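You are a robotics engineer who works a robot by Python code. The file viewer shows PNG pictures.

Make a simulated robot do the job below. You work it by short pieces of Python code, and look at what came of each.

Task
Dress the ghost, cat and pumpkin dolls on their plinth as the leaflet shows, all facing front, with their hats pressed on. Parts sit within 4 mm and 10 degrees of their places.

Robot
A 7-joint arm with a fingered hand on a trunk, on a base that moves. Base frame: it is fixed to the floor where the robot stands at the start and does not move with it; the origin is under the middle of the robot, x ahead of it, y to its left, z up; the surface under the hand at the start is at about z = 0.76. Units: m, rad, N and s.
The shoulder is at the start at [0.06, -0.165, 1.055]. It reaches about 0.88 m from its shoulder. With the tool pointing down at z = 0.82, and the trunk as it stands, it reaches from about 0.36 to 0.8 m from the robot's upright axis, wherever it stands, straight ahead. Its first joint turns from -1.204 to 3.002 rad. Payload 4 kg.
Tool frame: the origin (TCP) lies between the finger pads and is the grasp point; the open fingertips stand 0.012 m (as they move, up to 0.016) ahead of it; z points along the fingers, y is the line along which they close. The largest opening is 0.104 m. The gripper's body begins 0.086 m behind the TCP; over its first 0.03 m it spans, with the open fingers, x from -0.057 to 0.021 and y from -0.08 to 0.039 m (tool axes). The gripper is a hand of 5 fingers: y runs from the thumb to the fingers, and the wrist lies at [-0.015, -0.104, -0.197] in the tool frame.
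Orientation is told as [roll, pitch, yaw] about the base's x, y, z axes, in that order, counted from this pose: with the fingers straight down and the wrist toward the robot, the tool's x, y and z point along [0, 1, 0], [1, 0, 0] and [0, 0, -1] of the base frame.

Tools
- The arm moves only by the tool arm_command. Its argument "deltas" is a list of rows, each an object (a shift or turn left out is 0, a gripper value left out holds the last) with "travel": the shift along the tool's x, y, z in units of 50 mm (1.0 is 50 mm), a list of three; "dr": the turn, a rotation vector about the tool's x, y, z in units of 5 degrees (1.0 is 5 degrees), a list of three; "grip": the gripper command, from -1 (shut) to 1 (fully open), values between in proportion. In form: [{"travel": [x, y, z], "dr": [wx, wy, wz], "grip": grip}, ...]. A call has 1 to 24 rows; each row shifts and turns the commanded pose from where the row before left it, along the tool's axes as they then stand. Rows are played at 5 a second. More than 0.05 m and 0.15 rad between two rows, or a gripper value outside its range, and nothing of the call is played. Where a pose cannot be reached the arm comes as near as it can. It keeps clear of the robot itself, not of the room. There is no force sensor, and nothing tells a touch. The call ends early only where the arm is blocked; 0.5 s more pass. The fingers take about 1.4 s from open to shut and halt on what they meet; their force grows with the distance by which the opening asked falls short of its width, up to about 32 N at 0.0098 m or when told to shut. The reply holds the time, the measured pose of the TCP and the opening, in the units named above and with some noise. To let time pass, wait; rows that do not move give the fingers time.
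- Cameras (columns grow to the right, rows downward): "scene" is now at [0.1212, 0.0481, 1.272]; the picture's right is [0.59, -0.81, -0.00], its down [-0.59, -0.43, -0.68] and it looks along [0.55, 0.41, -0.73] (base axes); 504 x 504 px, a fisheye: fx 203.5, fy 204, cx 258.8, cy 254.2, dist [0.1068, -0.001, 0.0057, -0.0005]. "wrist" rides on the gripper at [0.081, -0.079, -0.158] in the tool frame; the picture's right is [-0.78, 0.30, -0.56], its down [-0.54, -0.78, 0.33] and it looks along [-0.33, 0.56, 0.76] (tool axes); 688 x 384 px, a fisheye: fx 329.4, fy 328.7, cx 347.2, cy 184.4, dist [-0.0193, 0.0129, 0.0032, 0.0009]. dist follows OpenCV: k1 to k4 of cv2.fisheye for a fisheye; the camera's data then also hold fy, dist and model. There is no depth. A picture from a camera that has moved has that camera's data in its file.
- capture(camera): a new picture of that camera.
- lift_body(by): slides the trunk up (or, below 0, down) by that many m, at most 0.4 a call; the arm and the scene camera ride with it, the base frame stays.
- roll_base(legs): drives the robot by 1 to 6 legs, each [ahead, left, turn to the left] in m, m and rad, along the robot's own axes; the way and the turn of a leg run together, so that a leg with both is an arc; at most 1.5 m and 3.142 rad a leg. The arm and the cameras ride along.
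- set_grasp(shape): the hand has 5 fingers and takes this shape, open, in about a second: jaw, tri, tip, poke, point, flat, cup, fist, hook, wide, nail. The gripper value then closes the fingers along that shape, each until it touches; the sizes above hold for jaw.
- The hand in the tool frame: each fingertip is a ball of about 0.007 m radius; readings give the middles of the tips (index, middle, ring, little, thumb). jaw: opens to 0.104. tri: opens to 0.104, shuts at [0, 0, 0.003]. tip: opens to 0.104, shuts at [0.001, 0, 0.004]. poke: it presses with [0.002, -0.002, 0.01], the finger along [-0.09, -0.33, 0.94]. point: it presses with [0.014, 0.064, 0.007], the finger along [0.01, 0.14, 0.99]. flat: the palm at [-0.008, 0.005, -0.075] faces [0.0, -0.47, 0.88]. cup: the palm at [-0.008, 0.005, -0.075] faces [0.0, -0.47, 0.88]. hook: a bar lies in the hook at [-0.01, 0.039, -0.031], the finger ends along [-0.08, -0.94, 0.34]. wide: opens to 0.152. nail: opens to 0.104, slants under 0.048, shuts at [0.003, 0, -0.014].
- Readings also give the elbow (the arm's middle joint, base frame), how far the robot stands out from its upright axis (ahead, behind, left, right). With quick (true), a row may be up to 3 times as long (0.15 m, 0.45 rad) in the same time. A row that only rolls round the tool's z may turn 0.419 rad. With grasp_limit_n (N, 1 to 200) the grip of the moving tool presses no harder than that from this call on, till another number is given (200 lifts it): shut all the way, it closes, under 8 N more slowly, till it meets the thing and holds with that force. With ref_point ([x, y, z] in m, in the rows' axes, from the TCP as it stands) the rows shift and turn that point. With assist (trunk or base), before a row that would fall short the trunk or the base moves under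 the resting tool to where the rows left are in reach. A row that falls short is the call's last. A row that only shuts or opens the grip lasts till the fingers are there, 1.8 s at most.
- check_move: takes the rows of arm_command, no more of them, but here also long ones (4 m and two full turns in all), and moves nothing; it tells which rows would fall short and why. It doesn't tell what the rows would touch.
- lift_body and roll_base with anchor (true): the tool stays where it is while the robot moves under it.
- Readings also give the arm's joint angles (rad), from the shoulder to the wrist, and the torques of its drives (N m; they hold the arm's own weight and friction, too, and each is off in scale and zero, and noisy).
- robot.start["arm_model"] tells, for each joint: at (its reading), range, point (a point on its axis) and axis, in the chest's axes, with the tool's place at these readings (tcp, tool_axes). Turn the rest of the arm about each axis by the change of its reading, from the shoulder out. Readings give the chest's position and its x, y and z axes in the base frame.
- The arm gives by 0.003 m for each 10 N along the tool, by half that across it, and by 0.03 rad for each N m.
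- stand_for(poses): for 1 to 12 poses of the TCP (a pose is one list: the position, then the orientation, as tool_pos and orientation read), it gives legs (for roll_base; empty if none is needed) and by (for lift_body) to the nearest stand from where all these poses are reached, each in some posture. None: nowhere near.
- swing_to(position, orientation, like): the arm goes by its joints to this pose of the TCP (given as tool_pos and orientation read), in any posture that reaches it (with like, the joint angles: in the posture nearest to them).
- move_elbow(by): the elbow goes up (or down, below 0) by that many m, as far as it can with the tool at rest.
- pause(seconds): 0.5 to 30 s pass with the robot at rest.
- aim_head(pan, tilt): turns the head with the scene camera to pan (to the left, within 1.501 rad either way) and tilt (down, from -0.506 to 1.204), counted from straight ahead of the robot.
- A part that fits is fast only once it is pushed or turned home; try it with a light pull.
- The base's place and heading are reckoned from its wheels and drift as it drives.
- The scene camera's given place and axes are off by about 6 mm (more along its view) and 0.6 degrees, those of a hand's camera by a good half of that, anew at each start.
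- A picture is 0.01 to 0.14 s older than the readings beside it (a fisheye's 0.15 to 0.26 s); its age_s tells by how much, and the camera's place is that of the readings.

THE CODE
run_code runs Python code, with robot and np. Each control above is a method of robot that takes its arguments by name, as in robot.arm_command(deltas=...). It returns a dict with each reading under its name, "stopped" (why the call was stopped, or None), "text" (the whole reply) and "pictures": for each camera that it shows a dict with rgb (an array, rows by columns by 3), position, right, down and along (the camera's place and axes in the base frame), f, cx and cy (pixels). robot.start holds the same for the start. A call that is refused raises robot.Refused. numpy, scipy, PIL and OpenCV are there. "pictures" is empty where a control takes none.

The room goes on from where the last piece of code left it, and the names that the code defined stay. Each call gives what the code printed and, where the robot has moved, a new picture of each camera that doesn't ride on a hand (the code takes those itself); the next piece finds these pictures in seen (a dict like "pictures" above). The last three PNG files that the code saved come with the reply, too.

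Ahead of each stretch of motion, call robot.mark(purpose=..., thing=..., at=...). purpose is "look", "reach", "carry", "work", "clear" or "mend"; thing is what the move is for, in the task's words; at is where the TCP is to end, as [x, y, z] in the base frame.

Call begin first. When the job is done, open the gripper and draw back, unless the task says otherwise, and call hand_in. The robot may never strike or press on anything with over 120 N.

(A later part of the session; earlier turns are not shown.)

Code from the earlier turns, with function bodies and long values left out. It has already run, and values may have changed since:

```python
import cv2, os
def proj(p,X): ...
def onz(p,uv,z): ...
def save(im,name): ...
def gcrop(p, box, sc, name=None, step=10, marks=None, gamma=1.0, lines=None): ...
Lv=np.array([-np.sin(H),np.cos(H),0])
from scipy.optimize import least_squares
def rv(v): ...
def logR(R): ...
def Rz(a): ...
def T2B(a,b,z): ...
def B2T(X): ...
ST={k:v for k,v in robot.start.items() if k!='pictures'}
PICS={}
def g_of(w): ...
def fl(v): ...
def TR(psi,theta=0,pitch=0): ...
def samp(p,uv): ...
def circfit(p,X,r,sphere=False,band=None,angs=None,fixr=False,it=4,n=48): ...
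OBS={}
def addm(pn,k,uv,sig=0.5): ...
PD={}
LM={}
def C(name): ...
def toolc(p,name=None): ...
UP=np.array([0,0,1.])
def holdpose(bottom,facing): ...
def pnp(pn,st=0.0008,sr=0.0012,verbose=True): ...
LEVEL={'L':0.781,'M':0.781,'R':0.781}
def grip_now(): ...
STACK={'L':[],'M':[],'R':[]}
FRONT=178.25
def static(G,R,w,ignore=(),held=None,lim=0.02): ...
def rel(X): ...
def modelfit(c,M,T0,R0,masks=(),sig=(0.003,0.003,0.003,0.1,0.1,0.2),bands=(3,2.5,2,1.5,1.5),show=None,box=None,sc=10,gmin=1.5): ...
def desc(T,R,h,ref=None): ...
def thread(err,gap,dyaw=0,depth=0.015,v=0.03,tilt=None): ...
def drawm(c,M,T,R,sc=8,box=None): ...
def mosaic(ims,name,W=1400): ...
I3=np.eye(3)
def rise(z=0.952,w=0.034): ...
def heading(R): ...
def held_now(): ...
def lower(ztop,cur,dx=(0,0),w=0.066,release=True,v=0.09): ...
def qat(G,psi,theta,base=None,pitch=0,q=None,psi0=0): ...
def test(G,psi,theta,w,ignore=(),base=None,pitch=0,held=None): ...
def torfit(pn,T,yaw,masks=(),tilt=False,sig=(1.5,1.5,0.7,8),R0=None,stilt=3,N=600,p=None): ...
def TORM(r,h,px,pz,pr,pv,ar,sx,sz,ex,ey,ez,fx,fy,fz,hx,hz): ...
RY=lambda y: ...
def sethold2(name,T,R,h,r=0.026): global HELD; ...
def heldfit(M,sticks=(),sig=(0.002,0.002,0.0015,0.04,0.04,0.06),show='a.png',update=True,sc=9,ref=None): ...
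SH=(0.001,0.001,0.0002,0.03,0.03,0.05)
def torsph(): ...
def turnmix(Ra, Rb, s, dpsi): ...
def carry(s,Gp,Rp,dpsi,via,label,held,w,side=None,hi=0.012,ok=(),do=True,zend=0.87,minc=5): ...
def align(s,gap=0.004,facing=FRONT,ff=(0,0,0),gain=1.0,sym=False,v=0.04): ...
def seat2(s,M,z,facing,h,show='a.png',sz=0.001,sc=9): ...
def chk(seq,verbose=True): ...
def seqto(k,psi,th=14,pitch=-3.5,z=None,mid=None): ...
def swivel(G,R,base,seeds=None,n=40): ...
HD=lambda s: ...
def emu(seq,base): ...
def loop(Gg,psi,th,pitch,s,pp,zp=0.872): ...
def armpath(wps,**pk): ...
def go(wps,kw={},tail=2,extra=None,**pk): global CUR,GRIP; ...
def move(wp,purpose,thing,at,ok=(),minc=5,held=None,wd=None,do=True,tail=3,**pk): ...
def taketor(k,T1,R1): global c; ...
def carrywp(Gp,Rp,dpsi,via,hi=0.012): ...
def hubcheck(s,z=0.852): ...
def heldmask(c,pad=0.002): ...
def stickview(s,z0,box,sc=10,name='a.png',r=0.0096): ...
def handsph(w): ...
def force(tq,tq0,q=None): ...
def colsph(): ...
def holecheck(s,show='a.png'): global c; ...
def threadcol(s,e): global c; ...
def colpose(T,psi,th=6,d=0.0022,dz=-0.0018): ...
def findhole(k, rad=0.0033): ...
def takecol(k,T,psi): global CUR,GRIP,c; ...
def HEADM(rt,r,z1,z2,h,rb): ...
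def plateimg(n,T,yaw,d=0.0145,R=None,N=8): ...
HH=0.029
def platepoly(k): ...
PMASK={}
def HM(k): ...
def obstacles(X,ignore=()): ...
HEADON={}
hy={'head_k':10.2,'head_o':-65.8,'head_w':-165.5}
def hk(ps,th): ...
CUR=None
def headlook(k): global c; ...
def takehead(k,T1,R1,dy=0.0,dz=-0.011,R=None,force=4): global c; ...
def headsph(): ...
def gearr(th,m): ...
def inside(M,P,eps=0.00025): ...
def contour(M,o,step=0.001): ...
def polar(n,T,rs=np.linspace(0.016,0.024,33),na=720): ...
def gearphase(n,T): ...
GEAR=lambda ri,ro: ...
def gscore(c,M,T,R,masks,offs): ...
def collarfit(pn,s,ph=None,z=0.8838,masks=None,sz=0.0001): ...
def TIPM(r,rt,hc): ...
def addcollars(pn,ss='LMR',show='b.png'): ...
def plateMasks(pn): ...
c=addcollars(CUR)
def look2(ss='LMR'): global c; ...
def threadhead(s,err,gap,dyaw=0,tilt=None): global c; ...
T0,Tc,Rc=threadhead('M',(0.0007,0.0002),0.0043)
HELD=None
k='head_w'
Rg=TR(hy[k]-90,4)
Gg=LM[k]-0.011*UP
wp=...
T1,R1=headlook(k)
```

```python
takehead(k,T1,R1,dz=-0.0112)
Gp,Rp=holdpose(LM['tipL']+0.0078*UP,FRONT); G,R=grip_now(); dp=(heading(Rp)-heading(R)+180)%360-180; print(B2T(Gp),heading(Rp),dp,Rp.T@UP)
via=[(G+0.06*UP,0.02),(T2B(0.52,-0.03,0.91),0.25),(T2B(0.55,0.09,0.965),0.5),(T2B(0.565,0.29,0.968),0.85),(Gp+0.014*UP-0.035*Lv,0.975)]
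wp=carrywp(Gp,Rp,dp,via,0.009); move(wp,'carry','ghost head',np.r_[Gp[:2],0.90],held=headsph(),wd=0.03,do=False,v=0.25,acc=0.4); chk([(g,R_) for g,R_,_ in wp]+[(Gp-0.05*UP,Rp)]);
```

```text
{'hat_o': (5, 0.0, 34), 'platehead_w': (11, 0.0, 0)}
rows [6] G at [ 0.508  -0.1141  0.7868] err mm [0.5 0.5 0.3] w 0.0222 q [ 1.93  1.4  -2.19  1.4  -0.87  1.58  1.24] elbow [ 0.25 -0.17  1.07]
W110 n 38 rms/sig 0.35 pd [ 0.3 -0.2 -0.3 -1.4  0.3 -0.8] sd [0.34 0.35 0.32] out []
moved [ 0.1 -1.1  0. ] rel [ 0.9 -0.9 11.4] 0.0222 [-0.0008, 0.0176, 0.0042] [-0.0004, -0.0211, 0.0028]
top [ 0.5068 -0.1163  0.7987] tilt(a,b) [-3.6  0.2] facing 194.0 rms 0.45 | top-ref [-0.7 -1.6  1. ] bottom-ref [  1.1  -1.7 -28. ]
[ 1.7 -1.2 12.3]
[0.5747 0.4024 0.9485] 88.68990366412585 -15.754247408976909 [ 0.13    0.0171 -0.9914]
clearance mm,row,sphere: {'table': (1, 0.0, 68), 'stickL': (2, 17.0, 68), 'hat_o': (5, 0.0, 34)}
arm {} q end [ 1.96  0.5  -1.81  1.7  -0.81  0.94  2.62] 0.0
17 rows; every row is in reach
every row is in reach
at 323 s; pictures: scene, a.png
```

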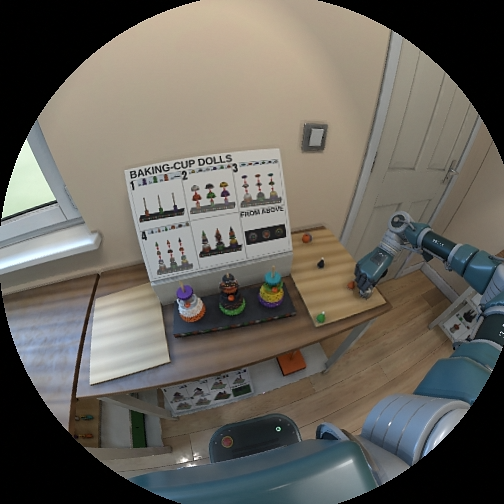

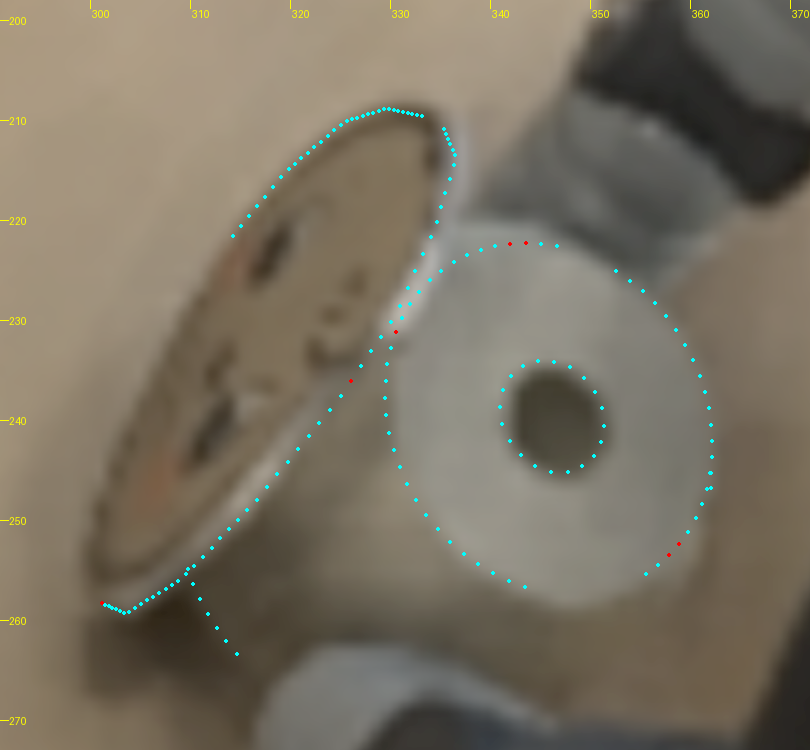

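```python
from scipy.ndimage import gaussian_filter
def facetex(pn,T,R,k,x=0.0154,step=0.0006):
    Y,Z_=np.meshgrid(np.arange(-0.024,0.024,step),np.arange(-0.028,0.013,step*2)); P=np.stack([x+0*Y,Y,Z_],-1).reshape(-1,3)
    ok=PMASK[k][np.clip(((P[:,2]+0.04)*1e4).astype(int),0,599),np.clip(((P[:,1]+0.03)*1e4).astype(int),0,599)]>0; P=P[ok&(P[:,2]>-0.024)&(P[:,2]<0.004)]; P=P[np.abs(P[:,1])<0.0138]
    c=C(pn); return P,samp(c,proj(c,T+P@R.T))
def facefit(pn,tex,T0,R0,sz=0.0003,hole=True):
    c=C(pn); P,I0=tex; Th=circfit(c,circfit(c,T0,0.0033)[0],0.0033)[0] if hole else None; x=np.zeros(6); sig=np.array([0.002,0.002,sz,0.06,0.06,0.08])
    B=np.c_[np.ones(len(P)),P[:,1]*50,P[:,2]*50]; a=np.log(I0.sum(1)+10); a=a-B@np.linalg.lstsq(B,a,rcond=None)[0]
    def f(x):
        T=T0+x[:3]; R=rv(x[3:])@R0; b=np.log(np.maximum(samp(c,proj(c,T+P@R.T)).sum(1),0)+10); b=b-B@np.linalg.lstsq(B,b,rcond=None)[0]; e=(b/b.std()-a/a.std())*0.8
        return np.r_[e,(proj(c,T)-proj(c,Th))/0.15 if hole else [],x/sig]
    best=None
    for t1 in (-0.05,0,0.05):
        for t2 in (-0.05,0,0.05):
            s=least_squares(f,np.r_[(Th-T0) if hole else np.zeros(3),t1,t2,0],x_scale=[1e-3]*3+[0.03]*3,max_nfev=25)
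            if best is None or s.cost<best.cost: best=s
    x=best.x; modelfit.rms=float(np.sqrt((best.fun[:len(P)]**2).mean())); print('sd deg',np.degrees(np.sqrt(np.diag(np.linalg.inv(best.jac.T@best.jac))[3:])).round(1)); return T0+x[:3],rv(x[3:])@R0
c109=C('W109'); T109=circfit(c109,T1,0.0033)[0]; TEXW=facetex('W109',T109,RY(194),k)
Tf,Rf=facefit(CUR,TEXW,np.r_[held_now()[:2],T109[2]],RY(194)); desc(Tf,Rf,HH,T109); print(rel(Tf))
def faceimg(pn,T,R,N=9):
    Y,Z_=np.meshgrid(np.arange(-20*N,20*N)/N*1e-3,np.arange(15*N,-32*N,-1)/N*1e-3); uv=proj(C(pn),T+np.stack([0.0154+0*Y,Y,Z_],-1)@R.T).astype(np.float32); im=cv2.remap(C(pn)['rgb'],uv[...,0],uv[...,1],cv2.INTER_CUBIC); im=np.ascontiguousarray((255*(im/255.)**0.75).astype(np.uint8))
    for y in range(0,40*N,10*N): im[::4,y]=(255,255,0)
    for z in range(5*N,47*N,10*N): im[z,::4]=(255,255,0)
    return im
t,Rt=toolc(PICS[CUR],CUR); mosaic([faceimg('W109',T109,RY(194)),faceimg(CUR,Tf,Rf),faceimg(CUR,held_now(),Rt@HELD['R']),drawm(C(CUR),HM(k),Tf,Rf,sc=9)],'a.png')
```

```text
sd deg [0.3 0.2 0.2]
top [ 0.5074 -0.1159  0.7979] tilt(a,b) [-1.2 -0.5] facing 193.9 rms 0.31 | top-ref [-0.  -1.2  0.1] bottom-ref [  0.5  -1.  -28.9]
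[ 1.  -1.  11.5]
at 323 s; pictures: a.png
```

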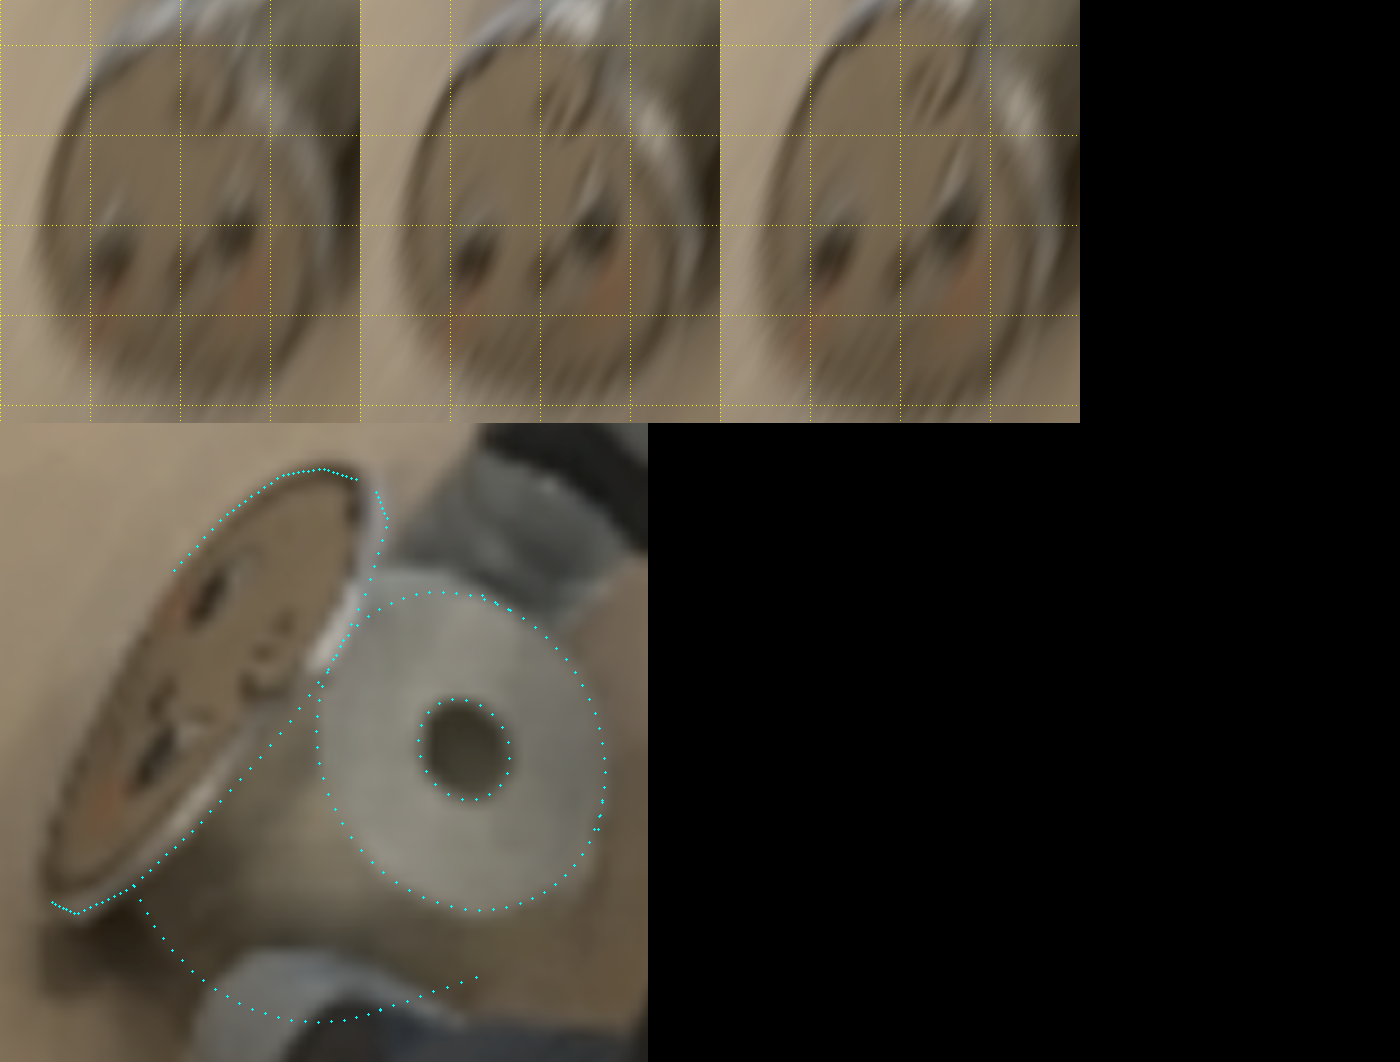

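```python
sethold2(k,Tf,Rz(np.radians(0.5))@Rf,HH); HELD['rb']=0.014
Gp,Rp=holdpose(LM['tipL']+0.0078*UP,FRONT); G,R=grip_now(); dp=(heading(Rp)-heading(R)+180)%360-180; print(B2T(Gp),heading(Rp),dp,Rp.T@UP)
via=[(G+0.06*UP,0.02),(T2B(0.52,-0.03,0.91),0.25),(T2B(0.55,0.09,0.965),0.5),(T2B(0.565,0.29,0.968),0.85),(Gp+0.014*UP-0.035*Lv,0.975)]
wp=carrywp(Gp,Rp,dp,via,0.009); move(wp,'carry','ghost head',np.r_[Gp[:2],0.90],held=headsph(),wd=0.03,ok=['stickL','hat_o'],v=0.25,acc=0.4)
def facehold(s):
    t,Rt=toolc(PICS[CUR],CUR); T0=held_now(); R0=Rt@HELD['R']; Tf,Rf=facefit(CUR,TEXW,T0,Rz(np.radians(-0.5))@R0); Rf=Rz(np.radians(0.5))@Rf; desc(Tf,Rf,HH,LM['tip'+s]); print('  slip',np.round(B2T(Tf-T0)*1e3,1),'rot',np.degrees(B2T(logR(Rf@R0.T))).round(1),ST['width']); return Tf,Rf
look2(); Tf,Rf=facehold('L'); sethold2(k,Tf,Rf,HH); HELD['rb']=0.014
mosaic([drawm(c,HM(k),Tf,Rf,sc=8),stickview('L',0.8838,(265,200,375,310),6,name=None,r=0.0205),gcrop(C('W93'),(205,50,255,100),7,step=0)],'a.png'); save(c['rgb'],'c.png')
```

```text
[0.5745 0.402  0.9494] 88.30817285351226 -16.1359782195905 [ 0.0922 -0.0043 -0.9957]
clearance mm,row,sphere: {'table': (0, 0.0, 68), 'stickL': (2, 17.0, 68), 'hat_o': (5, 0.0, 34), 'stickR': (20, 9.7, 68)}
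arm {} q end [ 1.98  0.49 -1.81  1.73 -0.86  0.93  2.66] 0.0
17 rows; every row is in reach
rows [20] G at [0.5726 0.4029 0.9474] err mm [-1.9  0.9 -1.9] w 0.0221 q [ 2.08  0.47 -1.94  1.76 -0.75  0.84  2.6 ] elbow [0.46 0.02 1.2 ]
W111 n 1 rms/sig 0.15 pd [ 0.3 -0.6  0.  -0.3 -0.1 -0.2] sd [0.55 0.39 0.66] out []
L collar off [0.1 0.4 0. ] 0.31 | M collar off [-0.2  0.3  0. ] 0.4 | R no collar None
W111 n 3 rms/sig 0.50 pd [ 0.5 -0.8 -0.1 -0.5 -0.2  0.9] sd [0.3  0.31 0.38] out []
sd deg [0.4 0.2 0.2]
top [0.5719 0.4007 0.959 ] tilt(a,b) [-1.1  0.3] facing 178.5 rms 0.39 | top-ref [-1.8 -0.4 34.9] bottom-ref [-1.2 -0.6  5.9]
  slip [-0.  -0.3  0.2] rot [-0.4 -0.8  0.3] 0.0221
at 328 s; pictures: scene, b.png, a.png, c.png
```

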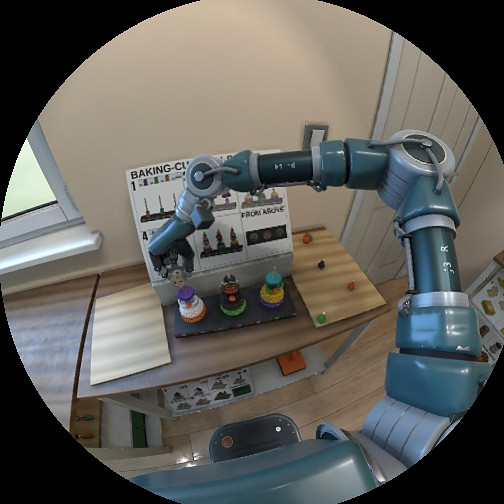

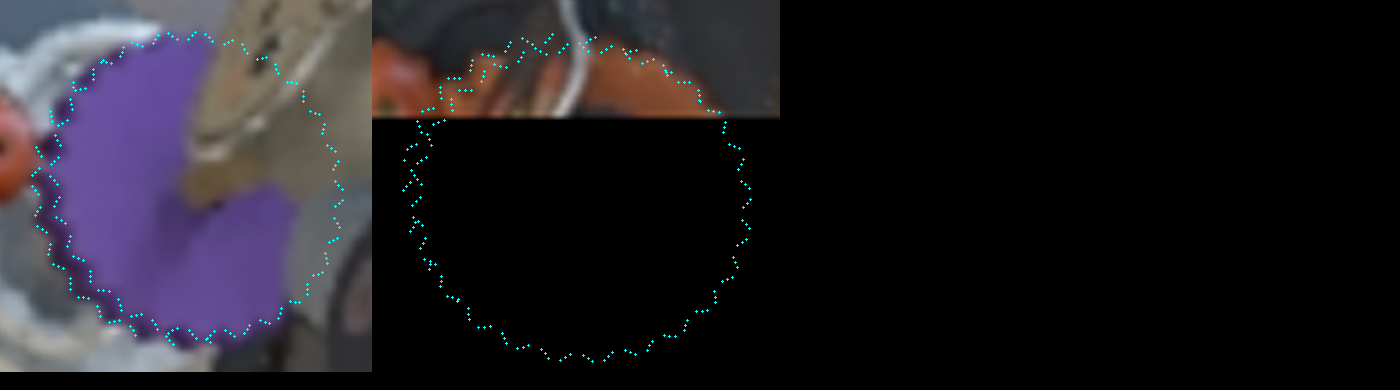

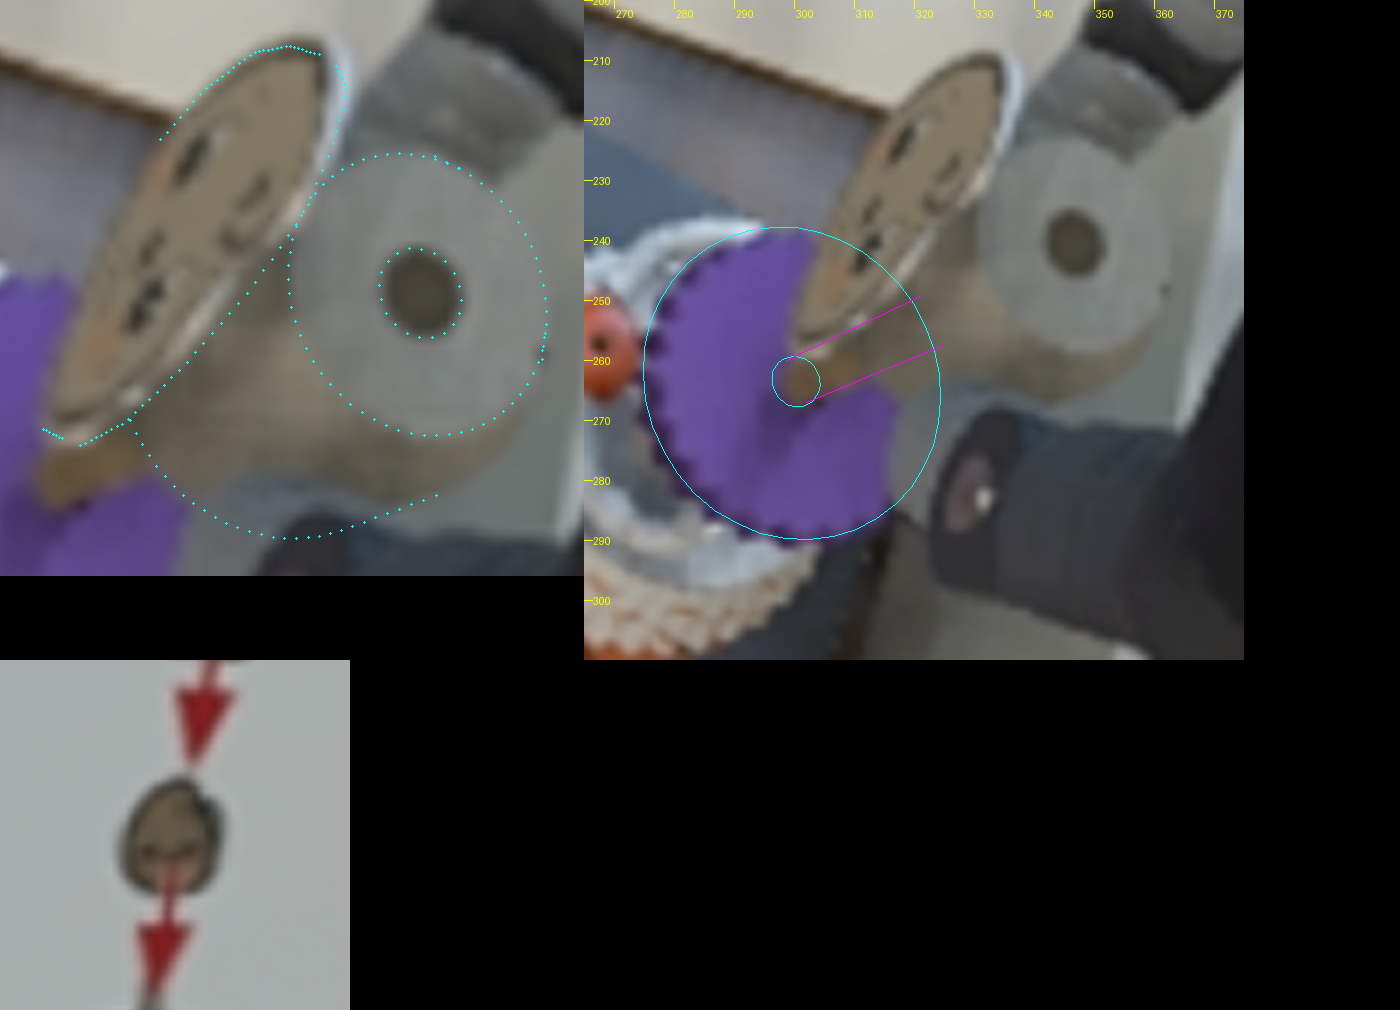

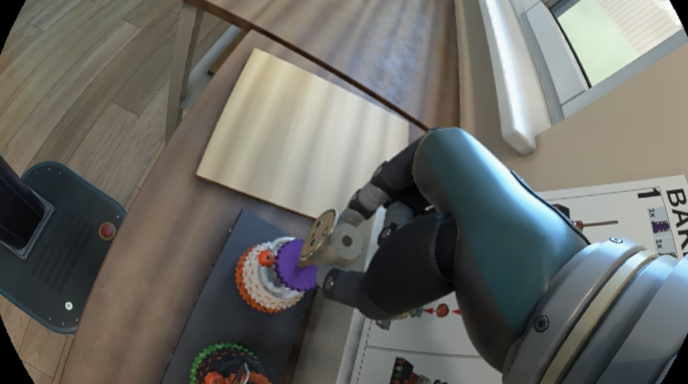

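```python
thread((-0.0011,-0.0005),0.0059,depth=0.014,v=0.025,tilt=0.7); prev=c; look2('L'); T0=held_now(); print('hand-side',np.round(B2T(T0-LM['tipL'])*1e3,1)); Tf,Rf=facehold('L')
mosaic([gcrop(x,(285,190,390,300),6.6,gamma=0.8) for x in (prev,c)],'b.png')
```

```text
rows [7] G at [0.5747 0.4016 0.9284] err mm [ 0.5 -0.7  1. ] w 0.0221 q [ 2.04  0.47 -1.96  1.75 -0.76  0.82  2.58] elbow [0.46 0.02 1.19]
W112 n 1 rms/sig 0.06 pd [-0.   0.3  0.1  0.1 -0.   0.1] sd [0.55 0.38 0.64] out []
L collar off [ 0.3 -0.1  0. ] 0.27 | W112 n 2 rms/sig 0.11 pd [-0.4  0.2  0.6  0.1  0.   0. ] sd [0.32 0.34 0.47] out []
hand-side [-0.1 -0.5 16.6]
sd deg [0.4 0.2 0.2]
top [0.5735 0.4006 0.9408] tilt(a,b) [-0.1  0.4] facing 178.7 rms 0.38 | top-ref [-0.2 -0.5 16.7] bottom-ref [ -0.1  -0.7 -12.3]
  slip [-0.  -0.   0.1] rot [-0.1  0.2  0.1] 0.0221
at 329 s; pictures: scene, b.png
```

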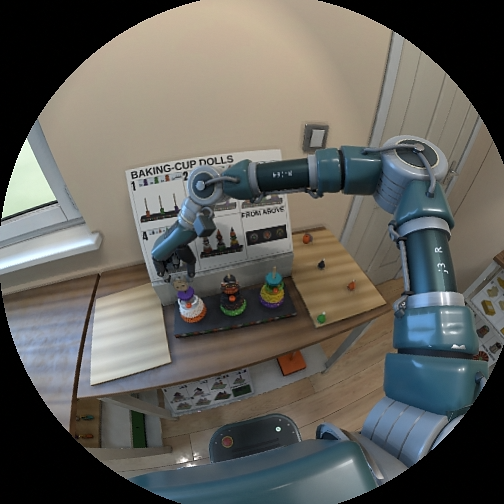

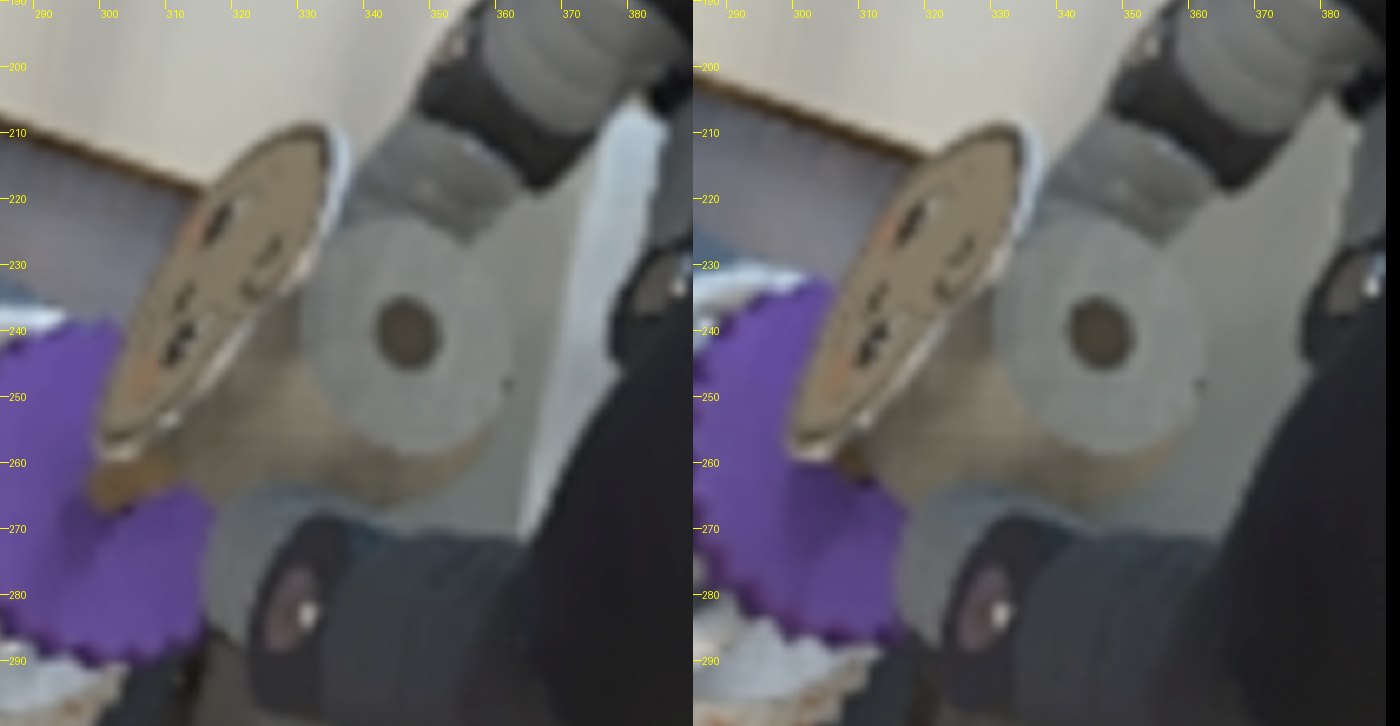

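```python
lower(0.9133,T0[2],(0,0.0003),w=0.041,v=0.06); Hs=HELD; HELD=None; HEADON['L']='head_w'
look2('L'); T0=np.r_[LM['tipL'][:2],0.9128]; Tf,Rf=facefit(CUR,TEXW,T0,RY(FRONT-0.5),hole=False,sz=0.001); desc(Tf,Rz(np.radians(0.5))@Rf,HH,T0); save(drawm(c,HM(k),Tf,Rf,sc=9),'a.png')
LEVEL['L']=0.913; STACK['L']=STACK['L']+[(0.0142,0.9128)]
k='head_o'; Rg=TR(hy[k]+90-360,3); Gg=LM[k]-0.0098*UP; G,R=grip_now()
wp=[rise(0.95,0.041),(T2B(0.572,0.35,0.957),TR(-274,5),None),(T2B(0.57,0.12,0.957),TR(-290,5),g_of(0.042)),(T2B(0.66,-0.01,0.92),TR(-312,4),None),(T2B(0.765,-0.035,0.875),TR(-330,3),None),(Gg+0.055*UP,Rg,None),(Gg+0.027*UP,Rg,None)]
move(wp,'reach','pumpkin head',Gg,do=False,v=0.24,blend=0.02); chk([(g,R_) for g,R_,_ in wp]+[(Gg,Rg)]); print(static(Gg,Rg,0.041,['table',k]))
```

```text
clearance mm,row,sphere: {'stickL': (4, 5.0, 27)}
5 rows; every row is in reach
rows [8] G at [0.5741 0.4037 0.9009] err mm [-0.2  1.6 -0.7] w 0.0397 q [ 2.    0.46 -1.98  1.77 -0.79  0.77  2.57] elbow [0.47 0.02 1.18]
W113 no features
W113 no features
L collar off [-2.5 -1.  -0. ] 0.37 | W113 n 1 rms/sig 0.15 pd [ 1.8  1.   0.9  0.3 -0.4 -0.1] sd [0.38 0.55 1.07] out []
sd deg [0.4 0.4 0.3]
top [0.5748 0.4059 0.9118] tilt(a,b) [-4.4  0.1] facing 182.3 rms 0.85 | top-ref [ 1.1  4.8 -1. ] bottom-ref [  3.3   4.8 -29.9]
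clearance mm,row,sphere: {'dollL7': (3, 0.7, 10), 'stickL': (7, 0.0, 27), 'platehead_o': (10, 18.0, 10), 'dollplateL': (11, 0.0, 10), 'head_o': (11, 18.0, 0), 'dollL6': (12, 0.0, 10)}
arm {} q end [ 1.4   0.93 -1.39  1.   -1.37  0.98  2.7 ] 0.0
18 rows; every row is in reach
every row is in reach
{'platehead_o': (3, 0.0, 27)}
at 332 s; pictures: scene, b.png, a.png
```

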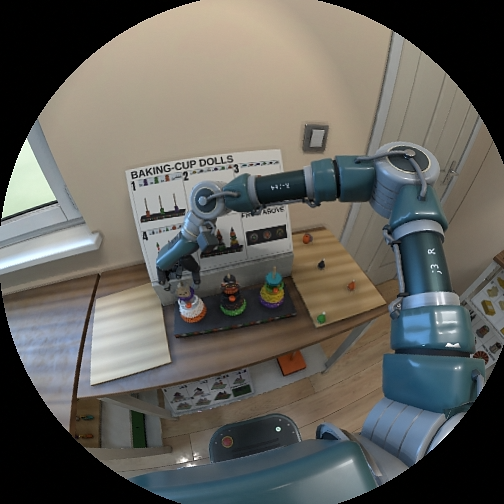

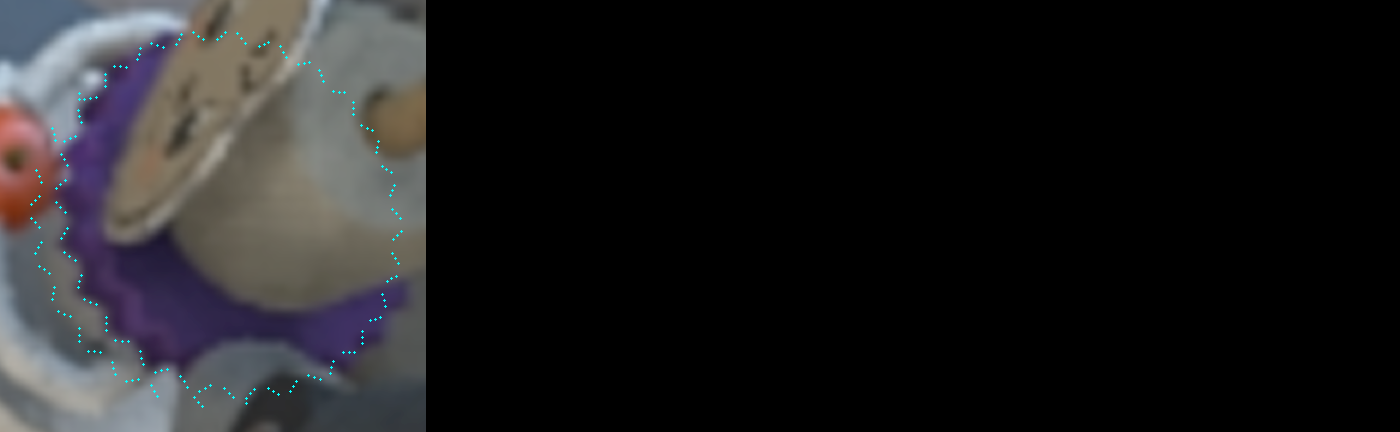

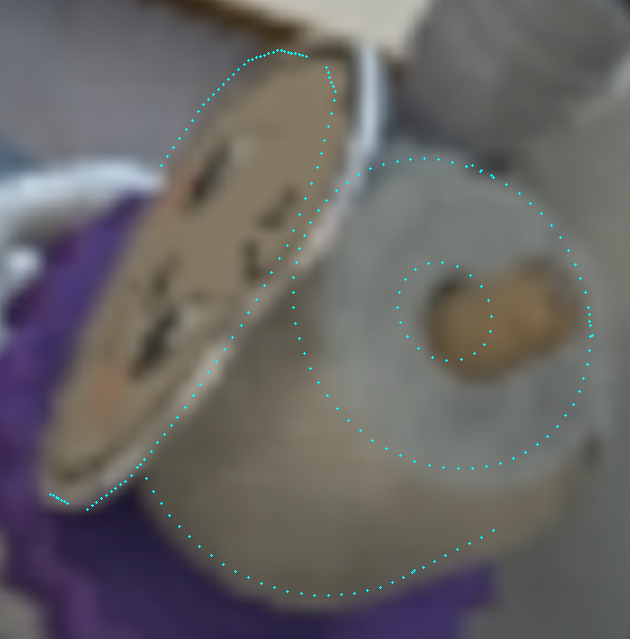

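```python
def addtip(pn,s,uv=None,sig=0.25):
    c_=C(pn); T0=np.r_[LM['tip'+s][:2],0.926]; LM['top'+s]=T0.copy(); Ts=T0 if uv is None else onz(c_,uv,0.926)
    M=[('cyl',0,0,-0.0125,-0.003,0.003,0.003,''),('cyl',0,0,-0.003,0,0.003,0.0017,'t')]
    Tc_,Rc_=modelfit(c_,M,Ts,I3,[],sig=(0.002,0.002,0.0001,1e-4,1e-4,1e-4),bands=(2.5,2,1.5,1.2)); print('tip',s,'off',np.round(B2T(Tc_-T0)*1e3,1),round(modelfit.rms,2),end=' | '); addm(pn,'top'+s,proj(c_,Tc_),sig); addtip.im=drawm(c_,M,Tc_,Rc_,sc=12)
OBS.pop((CUR,'clL')); PD[CUR]=np.zeros(6); addtip(CUR,'L'); pnp(CUR,st=0.0012); c=C(CUR)
t,Rt=toolc(PICS[CUR],CUR); Tf,Rf=facefit(CUR,TEXW,t+Rt@Hs['top'],Rz(np.radians(-0.5))@Rt@Hs['R'],hole=False,sz=0.001); desc(Tf,Rz(np.radians(0.5))@Rf,HH,T0); mosaic([addtip.im,drawm(c,HM('head_w'),Tf,Rf,sc=9)],'a.png')
```

```text
tip L off [-0.2  1.4 -0. ] 0.31 | W113 n 1 rms/sig 0.08 pd [ 0.6 -1.  -0.4 -0.2 -0.1 -0.1] sd [0.4  0.64 1.  ] out []
sd deg [0.3 0.3 0.2]
top [0.5736 0.4024 0.9135] tilt(a,b) [-0.2  0.8] facing 179.1 rms 0.35 | top-ref [-0.1  1.4  0.7] bottom-ref [  0.    1.  -28.3]
at 332 s; pictures: a.png
```

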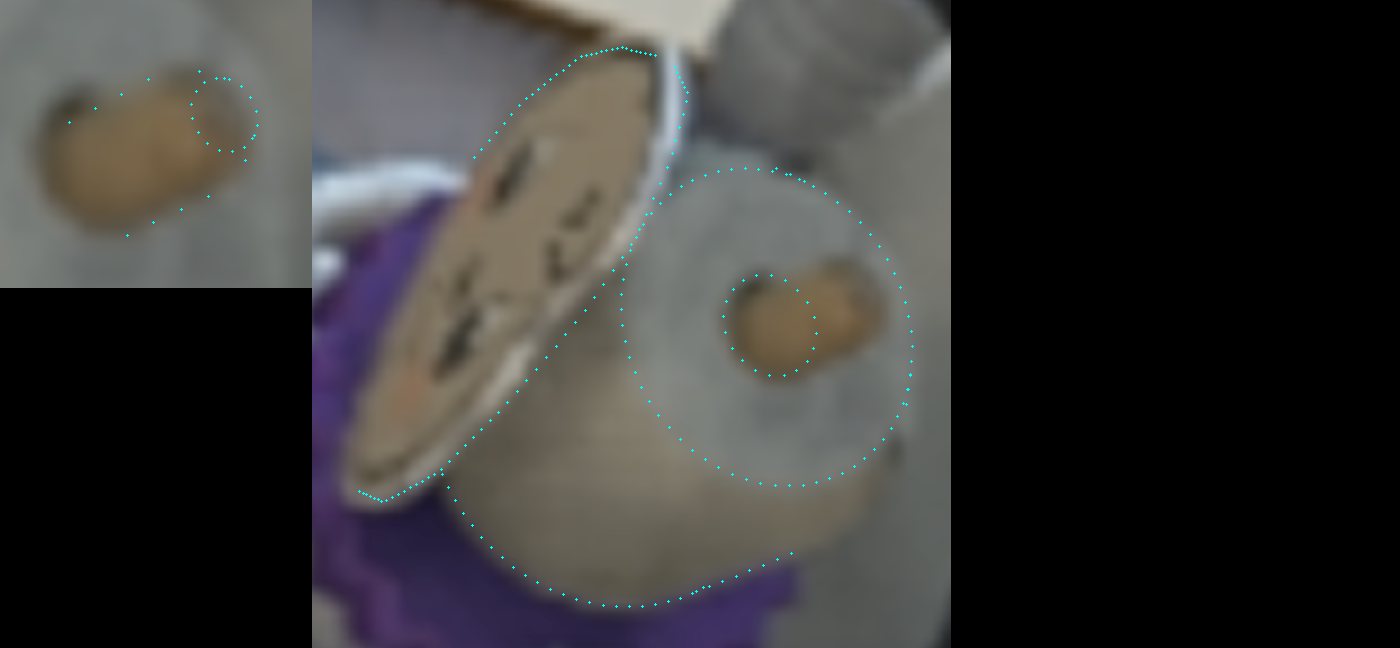

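```python
wp[0]=rise(0.95,0.041); robot.mark(purpose='clear',thing='ghost head',at=fl(wp[0][0]))
move(wp,'reach','pumpkin head',Gg,ok=[k,'plate'+k,'dollplateL','dollL'],v=0.24,blend=0.02)
T1,R1=headlook(k)
```

```text
clearance mm,row,sphere: {'stickL': (4, 0.0, 27), 'dollL7': (5, 0.0, 10), 'platehead_o': (10, 18.0, 10), 'dollL6': (11, 0.0, 10), 'dollplateL': (11, 0.0, 10), 'head_o': (11, 18.0, 0)}
arm {} q end [ 1.4   0.93 -1.39  1.   -1.37  0.98  2.7 ] 0.0
18 rows; every row is in reach
Traceback (most recent call last):
  File "code182", line 2, in <module>
    move(wp,'reach','pumpkin head',Gg,ok=[k,'plate'+k,'dollplateL','dollL'],v=0.24,blend=0.02)
    ~~~~^^^^^^^^^^^^^^^^^^^^^^^^^^^^^^^^^^^^^^^^^^^^^^^^^^^^^^^^^^^^^^^^^^^^^^^^^^^^^^^^^^^^^^
  File "code125", line 25, in move
    assert all(x[0]>=minc for kk,x in o.items() if not any(kk.startswith(i) for i in list(ok)+['table'])), 'too close'
           ~~~^^^^^^^^^^^^^^^^^^^^^^^^^^^^^^^^^^^^^^^^^^^^^^^^^^^^^^^^^^^^^^^^^^^^^^^^^^^^^^^^^^^^^^^^^^^
AssertionError: too close
at 332 s; pictures: scene
```

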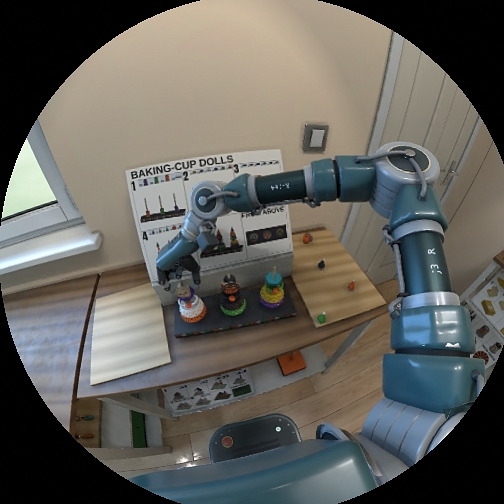

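```python
move(wp,'reach','pumpkin head',Gg,ok=[k,'plate'+k,'dollplateL','dollL','stickL'],v=0.24,blend=0.018)
T1,R1=headlook(k)
```

```text
clearance mm,row,sphere: {'stickL': (4, 0.0, 27), 'dollL7': (5, 0.0, 10), 'platehead_o': (10, 18.0, 10), 'dollL6': (11, 0.0, 10), 'dollplateL': (11, 0.0, 10), 'head_o': (11, 18.0, 0)}
arm {} q end [ 1.4   0.93 -1.39  1.   -1.37  0.98  2.7 ] 0.0
18 rows; every row is in reach
rows [21] G at [ 0.8029 -0.0335  0.8154] err mm [0.9 2.  0.5] w 0.0397 q [ 1.8   0.88 -2.16  1.02 -0.83  0.75  2.57] elbow [ 0.4  -0.09  1.09]
W114 no features
W114 no features
W114 n 1 rms/sig 0.10 pd [-0.1 -0.4 -0.  -0.2  0.  -0.1] sd [0.48 0.3  0.71] out []
top [ 0.8018 -0.0354  0.7977] tilt(a,b) [ 0. -0.] facing 293.8 rms 0.36 | top-ref [-0.2  0.1 -0. ] bottom-ref [ -0.2   0.1 -29. ]
[ -0.9  -1.5 -17.7]
at 336 s; pictures: scene, a.png, b.png
```

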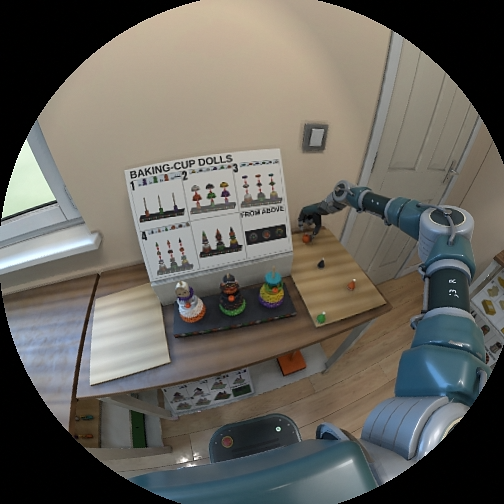

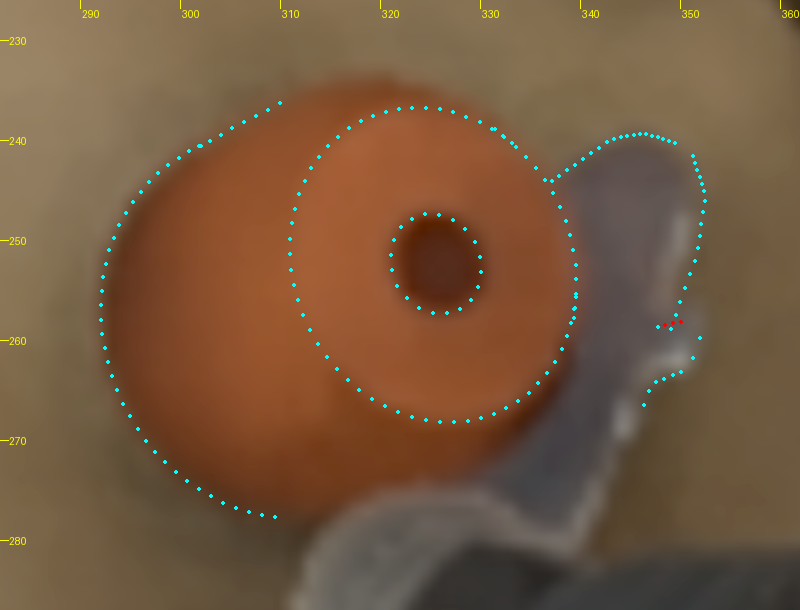

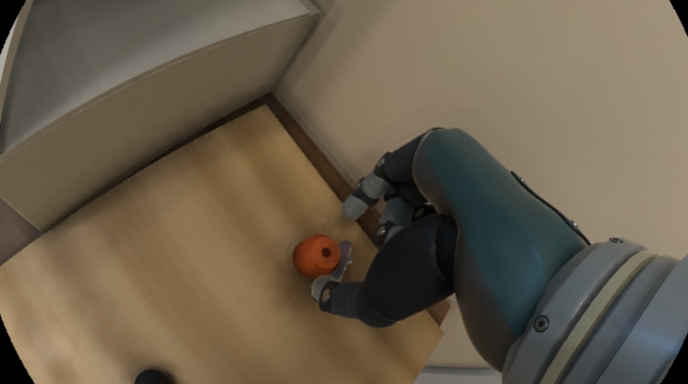

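```python
takehead(k,T1,R1,dz=-0.0102)
Gp,Rp=holdpose(LM['tipR']+0.0078*UP,FRONT); G,R=grip_now(); dp=(heading(Rp)-heading(R))%360; print(B2T(Gp),heading(Rp),dp,Rp.T@UP)
via=[(G+0.05*UP,0.02),(T2B(0.74,-0.045,0.88),0.14),(T2B(0.65,-0.04,0.92),0.33),(T2B(0.58,-0.0,0.95),0.55),(T2B(0.56,0.06,0.965),0.76),(Gp+0.014*UP-0.04*Lv,0.94)]
wp=carrywp(Gp,Rp,dp,via,0.009); move(wp,'carry','pumpkin head',np.r_[Gp[:2],0.90],held=headsph(),wd=0.03,do=False,v=0.26,w=0.735); chk([(g,R_) for g,R_,_ in wp]+[(Gp-0.05*UP,Rp)]);
```

```text
{'platehead_o': (2, 0.0, 27)}
rows [6] G at [ 0.8018 -0.0344  0.787 ] err mm [-0.   1.  -0.5] w 0.0233 q [ 1.74  0.88 -2.14  1.01 -0.82  0.71  2.53] elbow [ 0.41 -0.09  1.08]
W115 no features
W115 no features
moved [-2.8  0.7  0. ] rel [ 0.9 -2.7 10.7] 0.0233 [0.0007, 0.0155, 0.0035] [0.0002, -0.0217, 0.0035]
top [ 0.799  -0.0347  0.7977] tilt(a,b) [ 0.7 -0.8] facing 294.0 rms 0.37 | top-ref [-2.8  0.7 -0. ] bottom-ref [ -3.1   1.1 -29. ]
[ 0.8 -2.7 10.6]
[0.5663 0.1785 0.9503] -91.22711367412971 244.30104018425226 [ 0.0345  0.0061 -0.9994]
clearance mm,row,sphere: {'table': (0, 0.0, 68), 'stickR': (2, 33.0, 68)}
arm {} q end [ 2.23  0.53 -2.04  1.96 -1.31  1.9  -0.32] 0.0
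33 rows; every row is in reach
every row is in reach
at 339 s; pictures: scene, a.png
```

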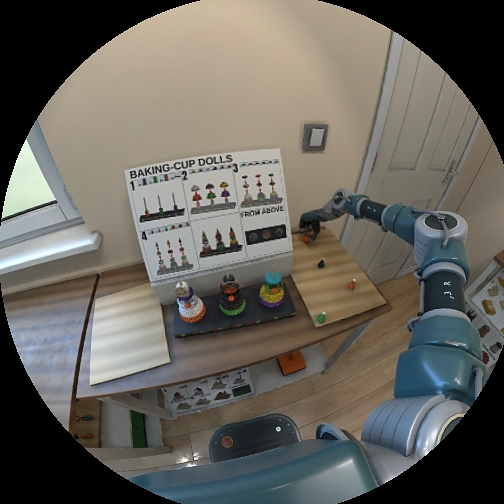

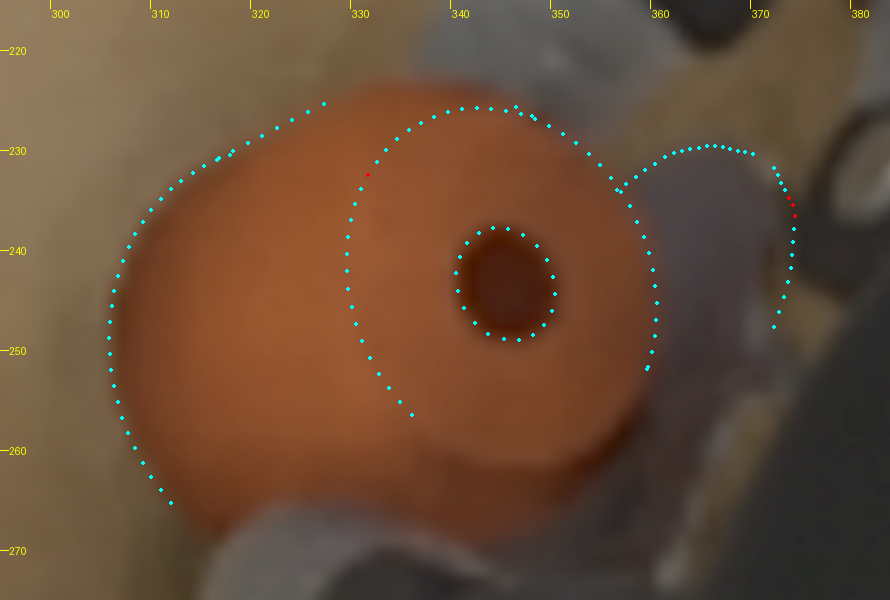

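```python
TMASK=np.array([(313,290),(315,272),(319,267),(326,265),(335,266),(345,271),(363,273.5),(368,265),(375,254),(384,243),(440,240),(440,340),(313,340)],float)
IMASK=np.array([(336,222),(345,224),(355,229),(362,222),(375,200),(345,195)],float); MMASK=np.array([(375,240),(377,229),(400,215),(400,250),(381,245)],float)
def pumpfit(ref=None,sig=SH,update=True):
    t,Rt=toolc(PICS[CUR],CUR); c=C(CUR); T0=t+Rt@HELD['top']; R0=Rt@HELD['R']
    Tc,Rc=modelfit(c,HM('head_o'),T0,R0,[TMASK,IMASK,MMASK],sig=sig,show='a.png',sc=9); desc(Tc,Rc,HH,ref); print('  slip',np.round(B2T(Tc-T0)*1e3,1),'rot',np.degrees(B2T(logR(Rc@R0.T))).round(1),ST['width'])
    if update: sethold2('head_o',Tc,Rc,HH); HELD['rb']=0.014
    return Tc,Rc
Tc,Rc=pumpfit(T1,sig=(0.001,0.001,0.0002,0.03,0.03,0.1))
```

```text
top [ 0.7989 -0.0347  0.7977] tilt(a,b) [ 0.3 -0.9] facing 294.0 rms 0.35 | top-ref [-2.9  0.6 -0. ] bottom-ref [ -3.    1.1 -29. ]
  slip [-0.1 -0.   0. ] rot [ 0.1 -0.4  0.1] 0.0233
at 339 s; pictures: a.png
```

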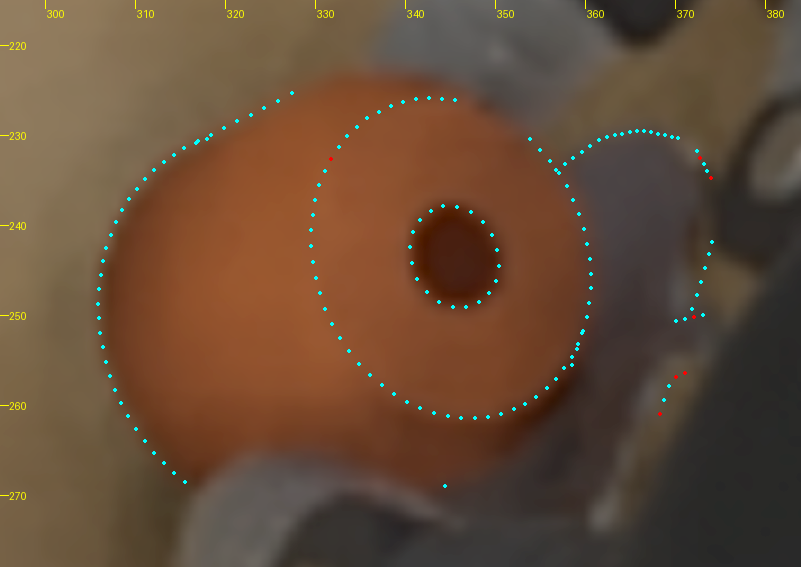

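```python
Gp,Rp=holdpose(LM['tipR']+0.0078*UP,FRONT); G,R=grip_now(); dp=(heading(Rp)-heading(R))%360
via=[(G+0.05*UP,0.02),(T2B(0.74,-0.045,0.88),0.14),(T2B(0.65,-0.04,0.92),0.33),(T2B(0.58,-0.0,0.95),0.55),(T2B(0.56,0.06,0.965),0.76),(Gp+0.014*UP-0.04*Lv,0.94)]
wp=carrywp(Gp,Rp,dp,via,0.009); move(wp,'carry','pumpkin head',np.r_[Gp[:2],0.90],held=headsph(),wd=0.03,ok=['stickR'],v=0.26,w=0.735)
look2('RM'); Tc,Rc=pumpfit(LM['tipR']); save(c['rgb'],'c.png')
```

```text
clearance mm,row,sphere: {'table': (0, 0.0, 68), 'stickR': (2, 33.0, 68)}
arm {} q end [ 2.22  0.53 -2.03  1.96 -1.31  1.9  -0.32] 0.0
33 rows; every row is in reach
rows [24, 12] G at [0.5698 0.1797 0.9503] err mm [3.5 1.2 0.1] w 0.0184 q [ 2.3   0.5  -2.13  1.97 -1.27  1.82 -0.33] elbow [0.42 0.01 1.25]
W116 n 18 rms/sig 0.44 pd [ 0.2 -1.5 -0.6 -1.3  0.7 -0.3] sd [0.19 0.15 0.14] out []
R collar off [-0.1  0.2  0. ] 0.34 | M collar off [-0.3 -0.8  0. ] 0.43 | W116 n 20 rms/sig 1.00 pd [ 0.2 -1.5 -0.7 -1.2  0.6 -0.2] sd [0.18 0.15 0.13] out [('clM', [-3.0, 4.0])]
top [0.5704 0.1799 0.9603] tilt(a,b) [ 0.7 -1.9] facing 179.4 rms 0.33 | top-ref [ 3.  -1.3 36.2] bottom-ref [ 2.6 -0.3  7.3]
  slip [-0.2 -0.8 -0.1] rot [1.9 0.6 1.4] 0.0184
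at 347 s; pictures: scene, b.png, a.png, c.png
```

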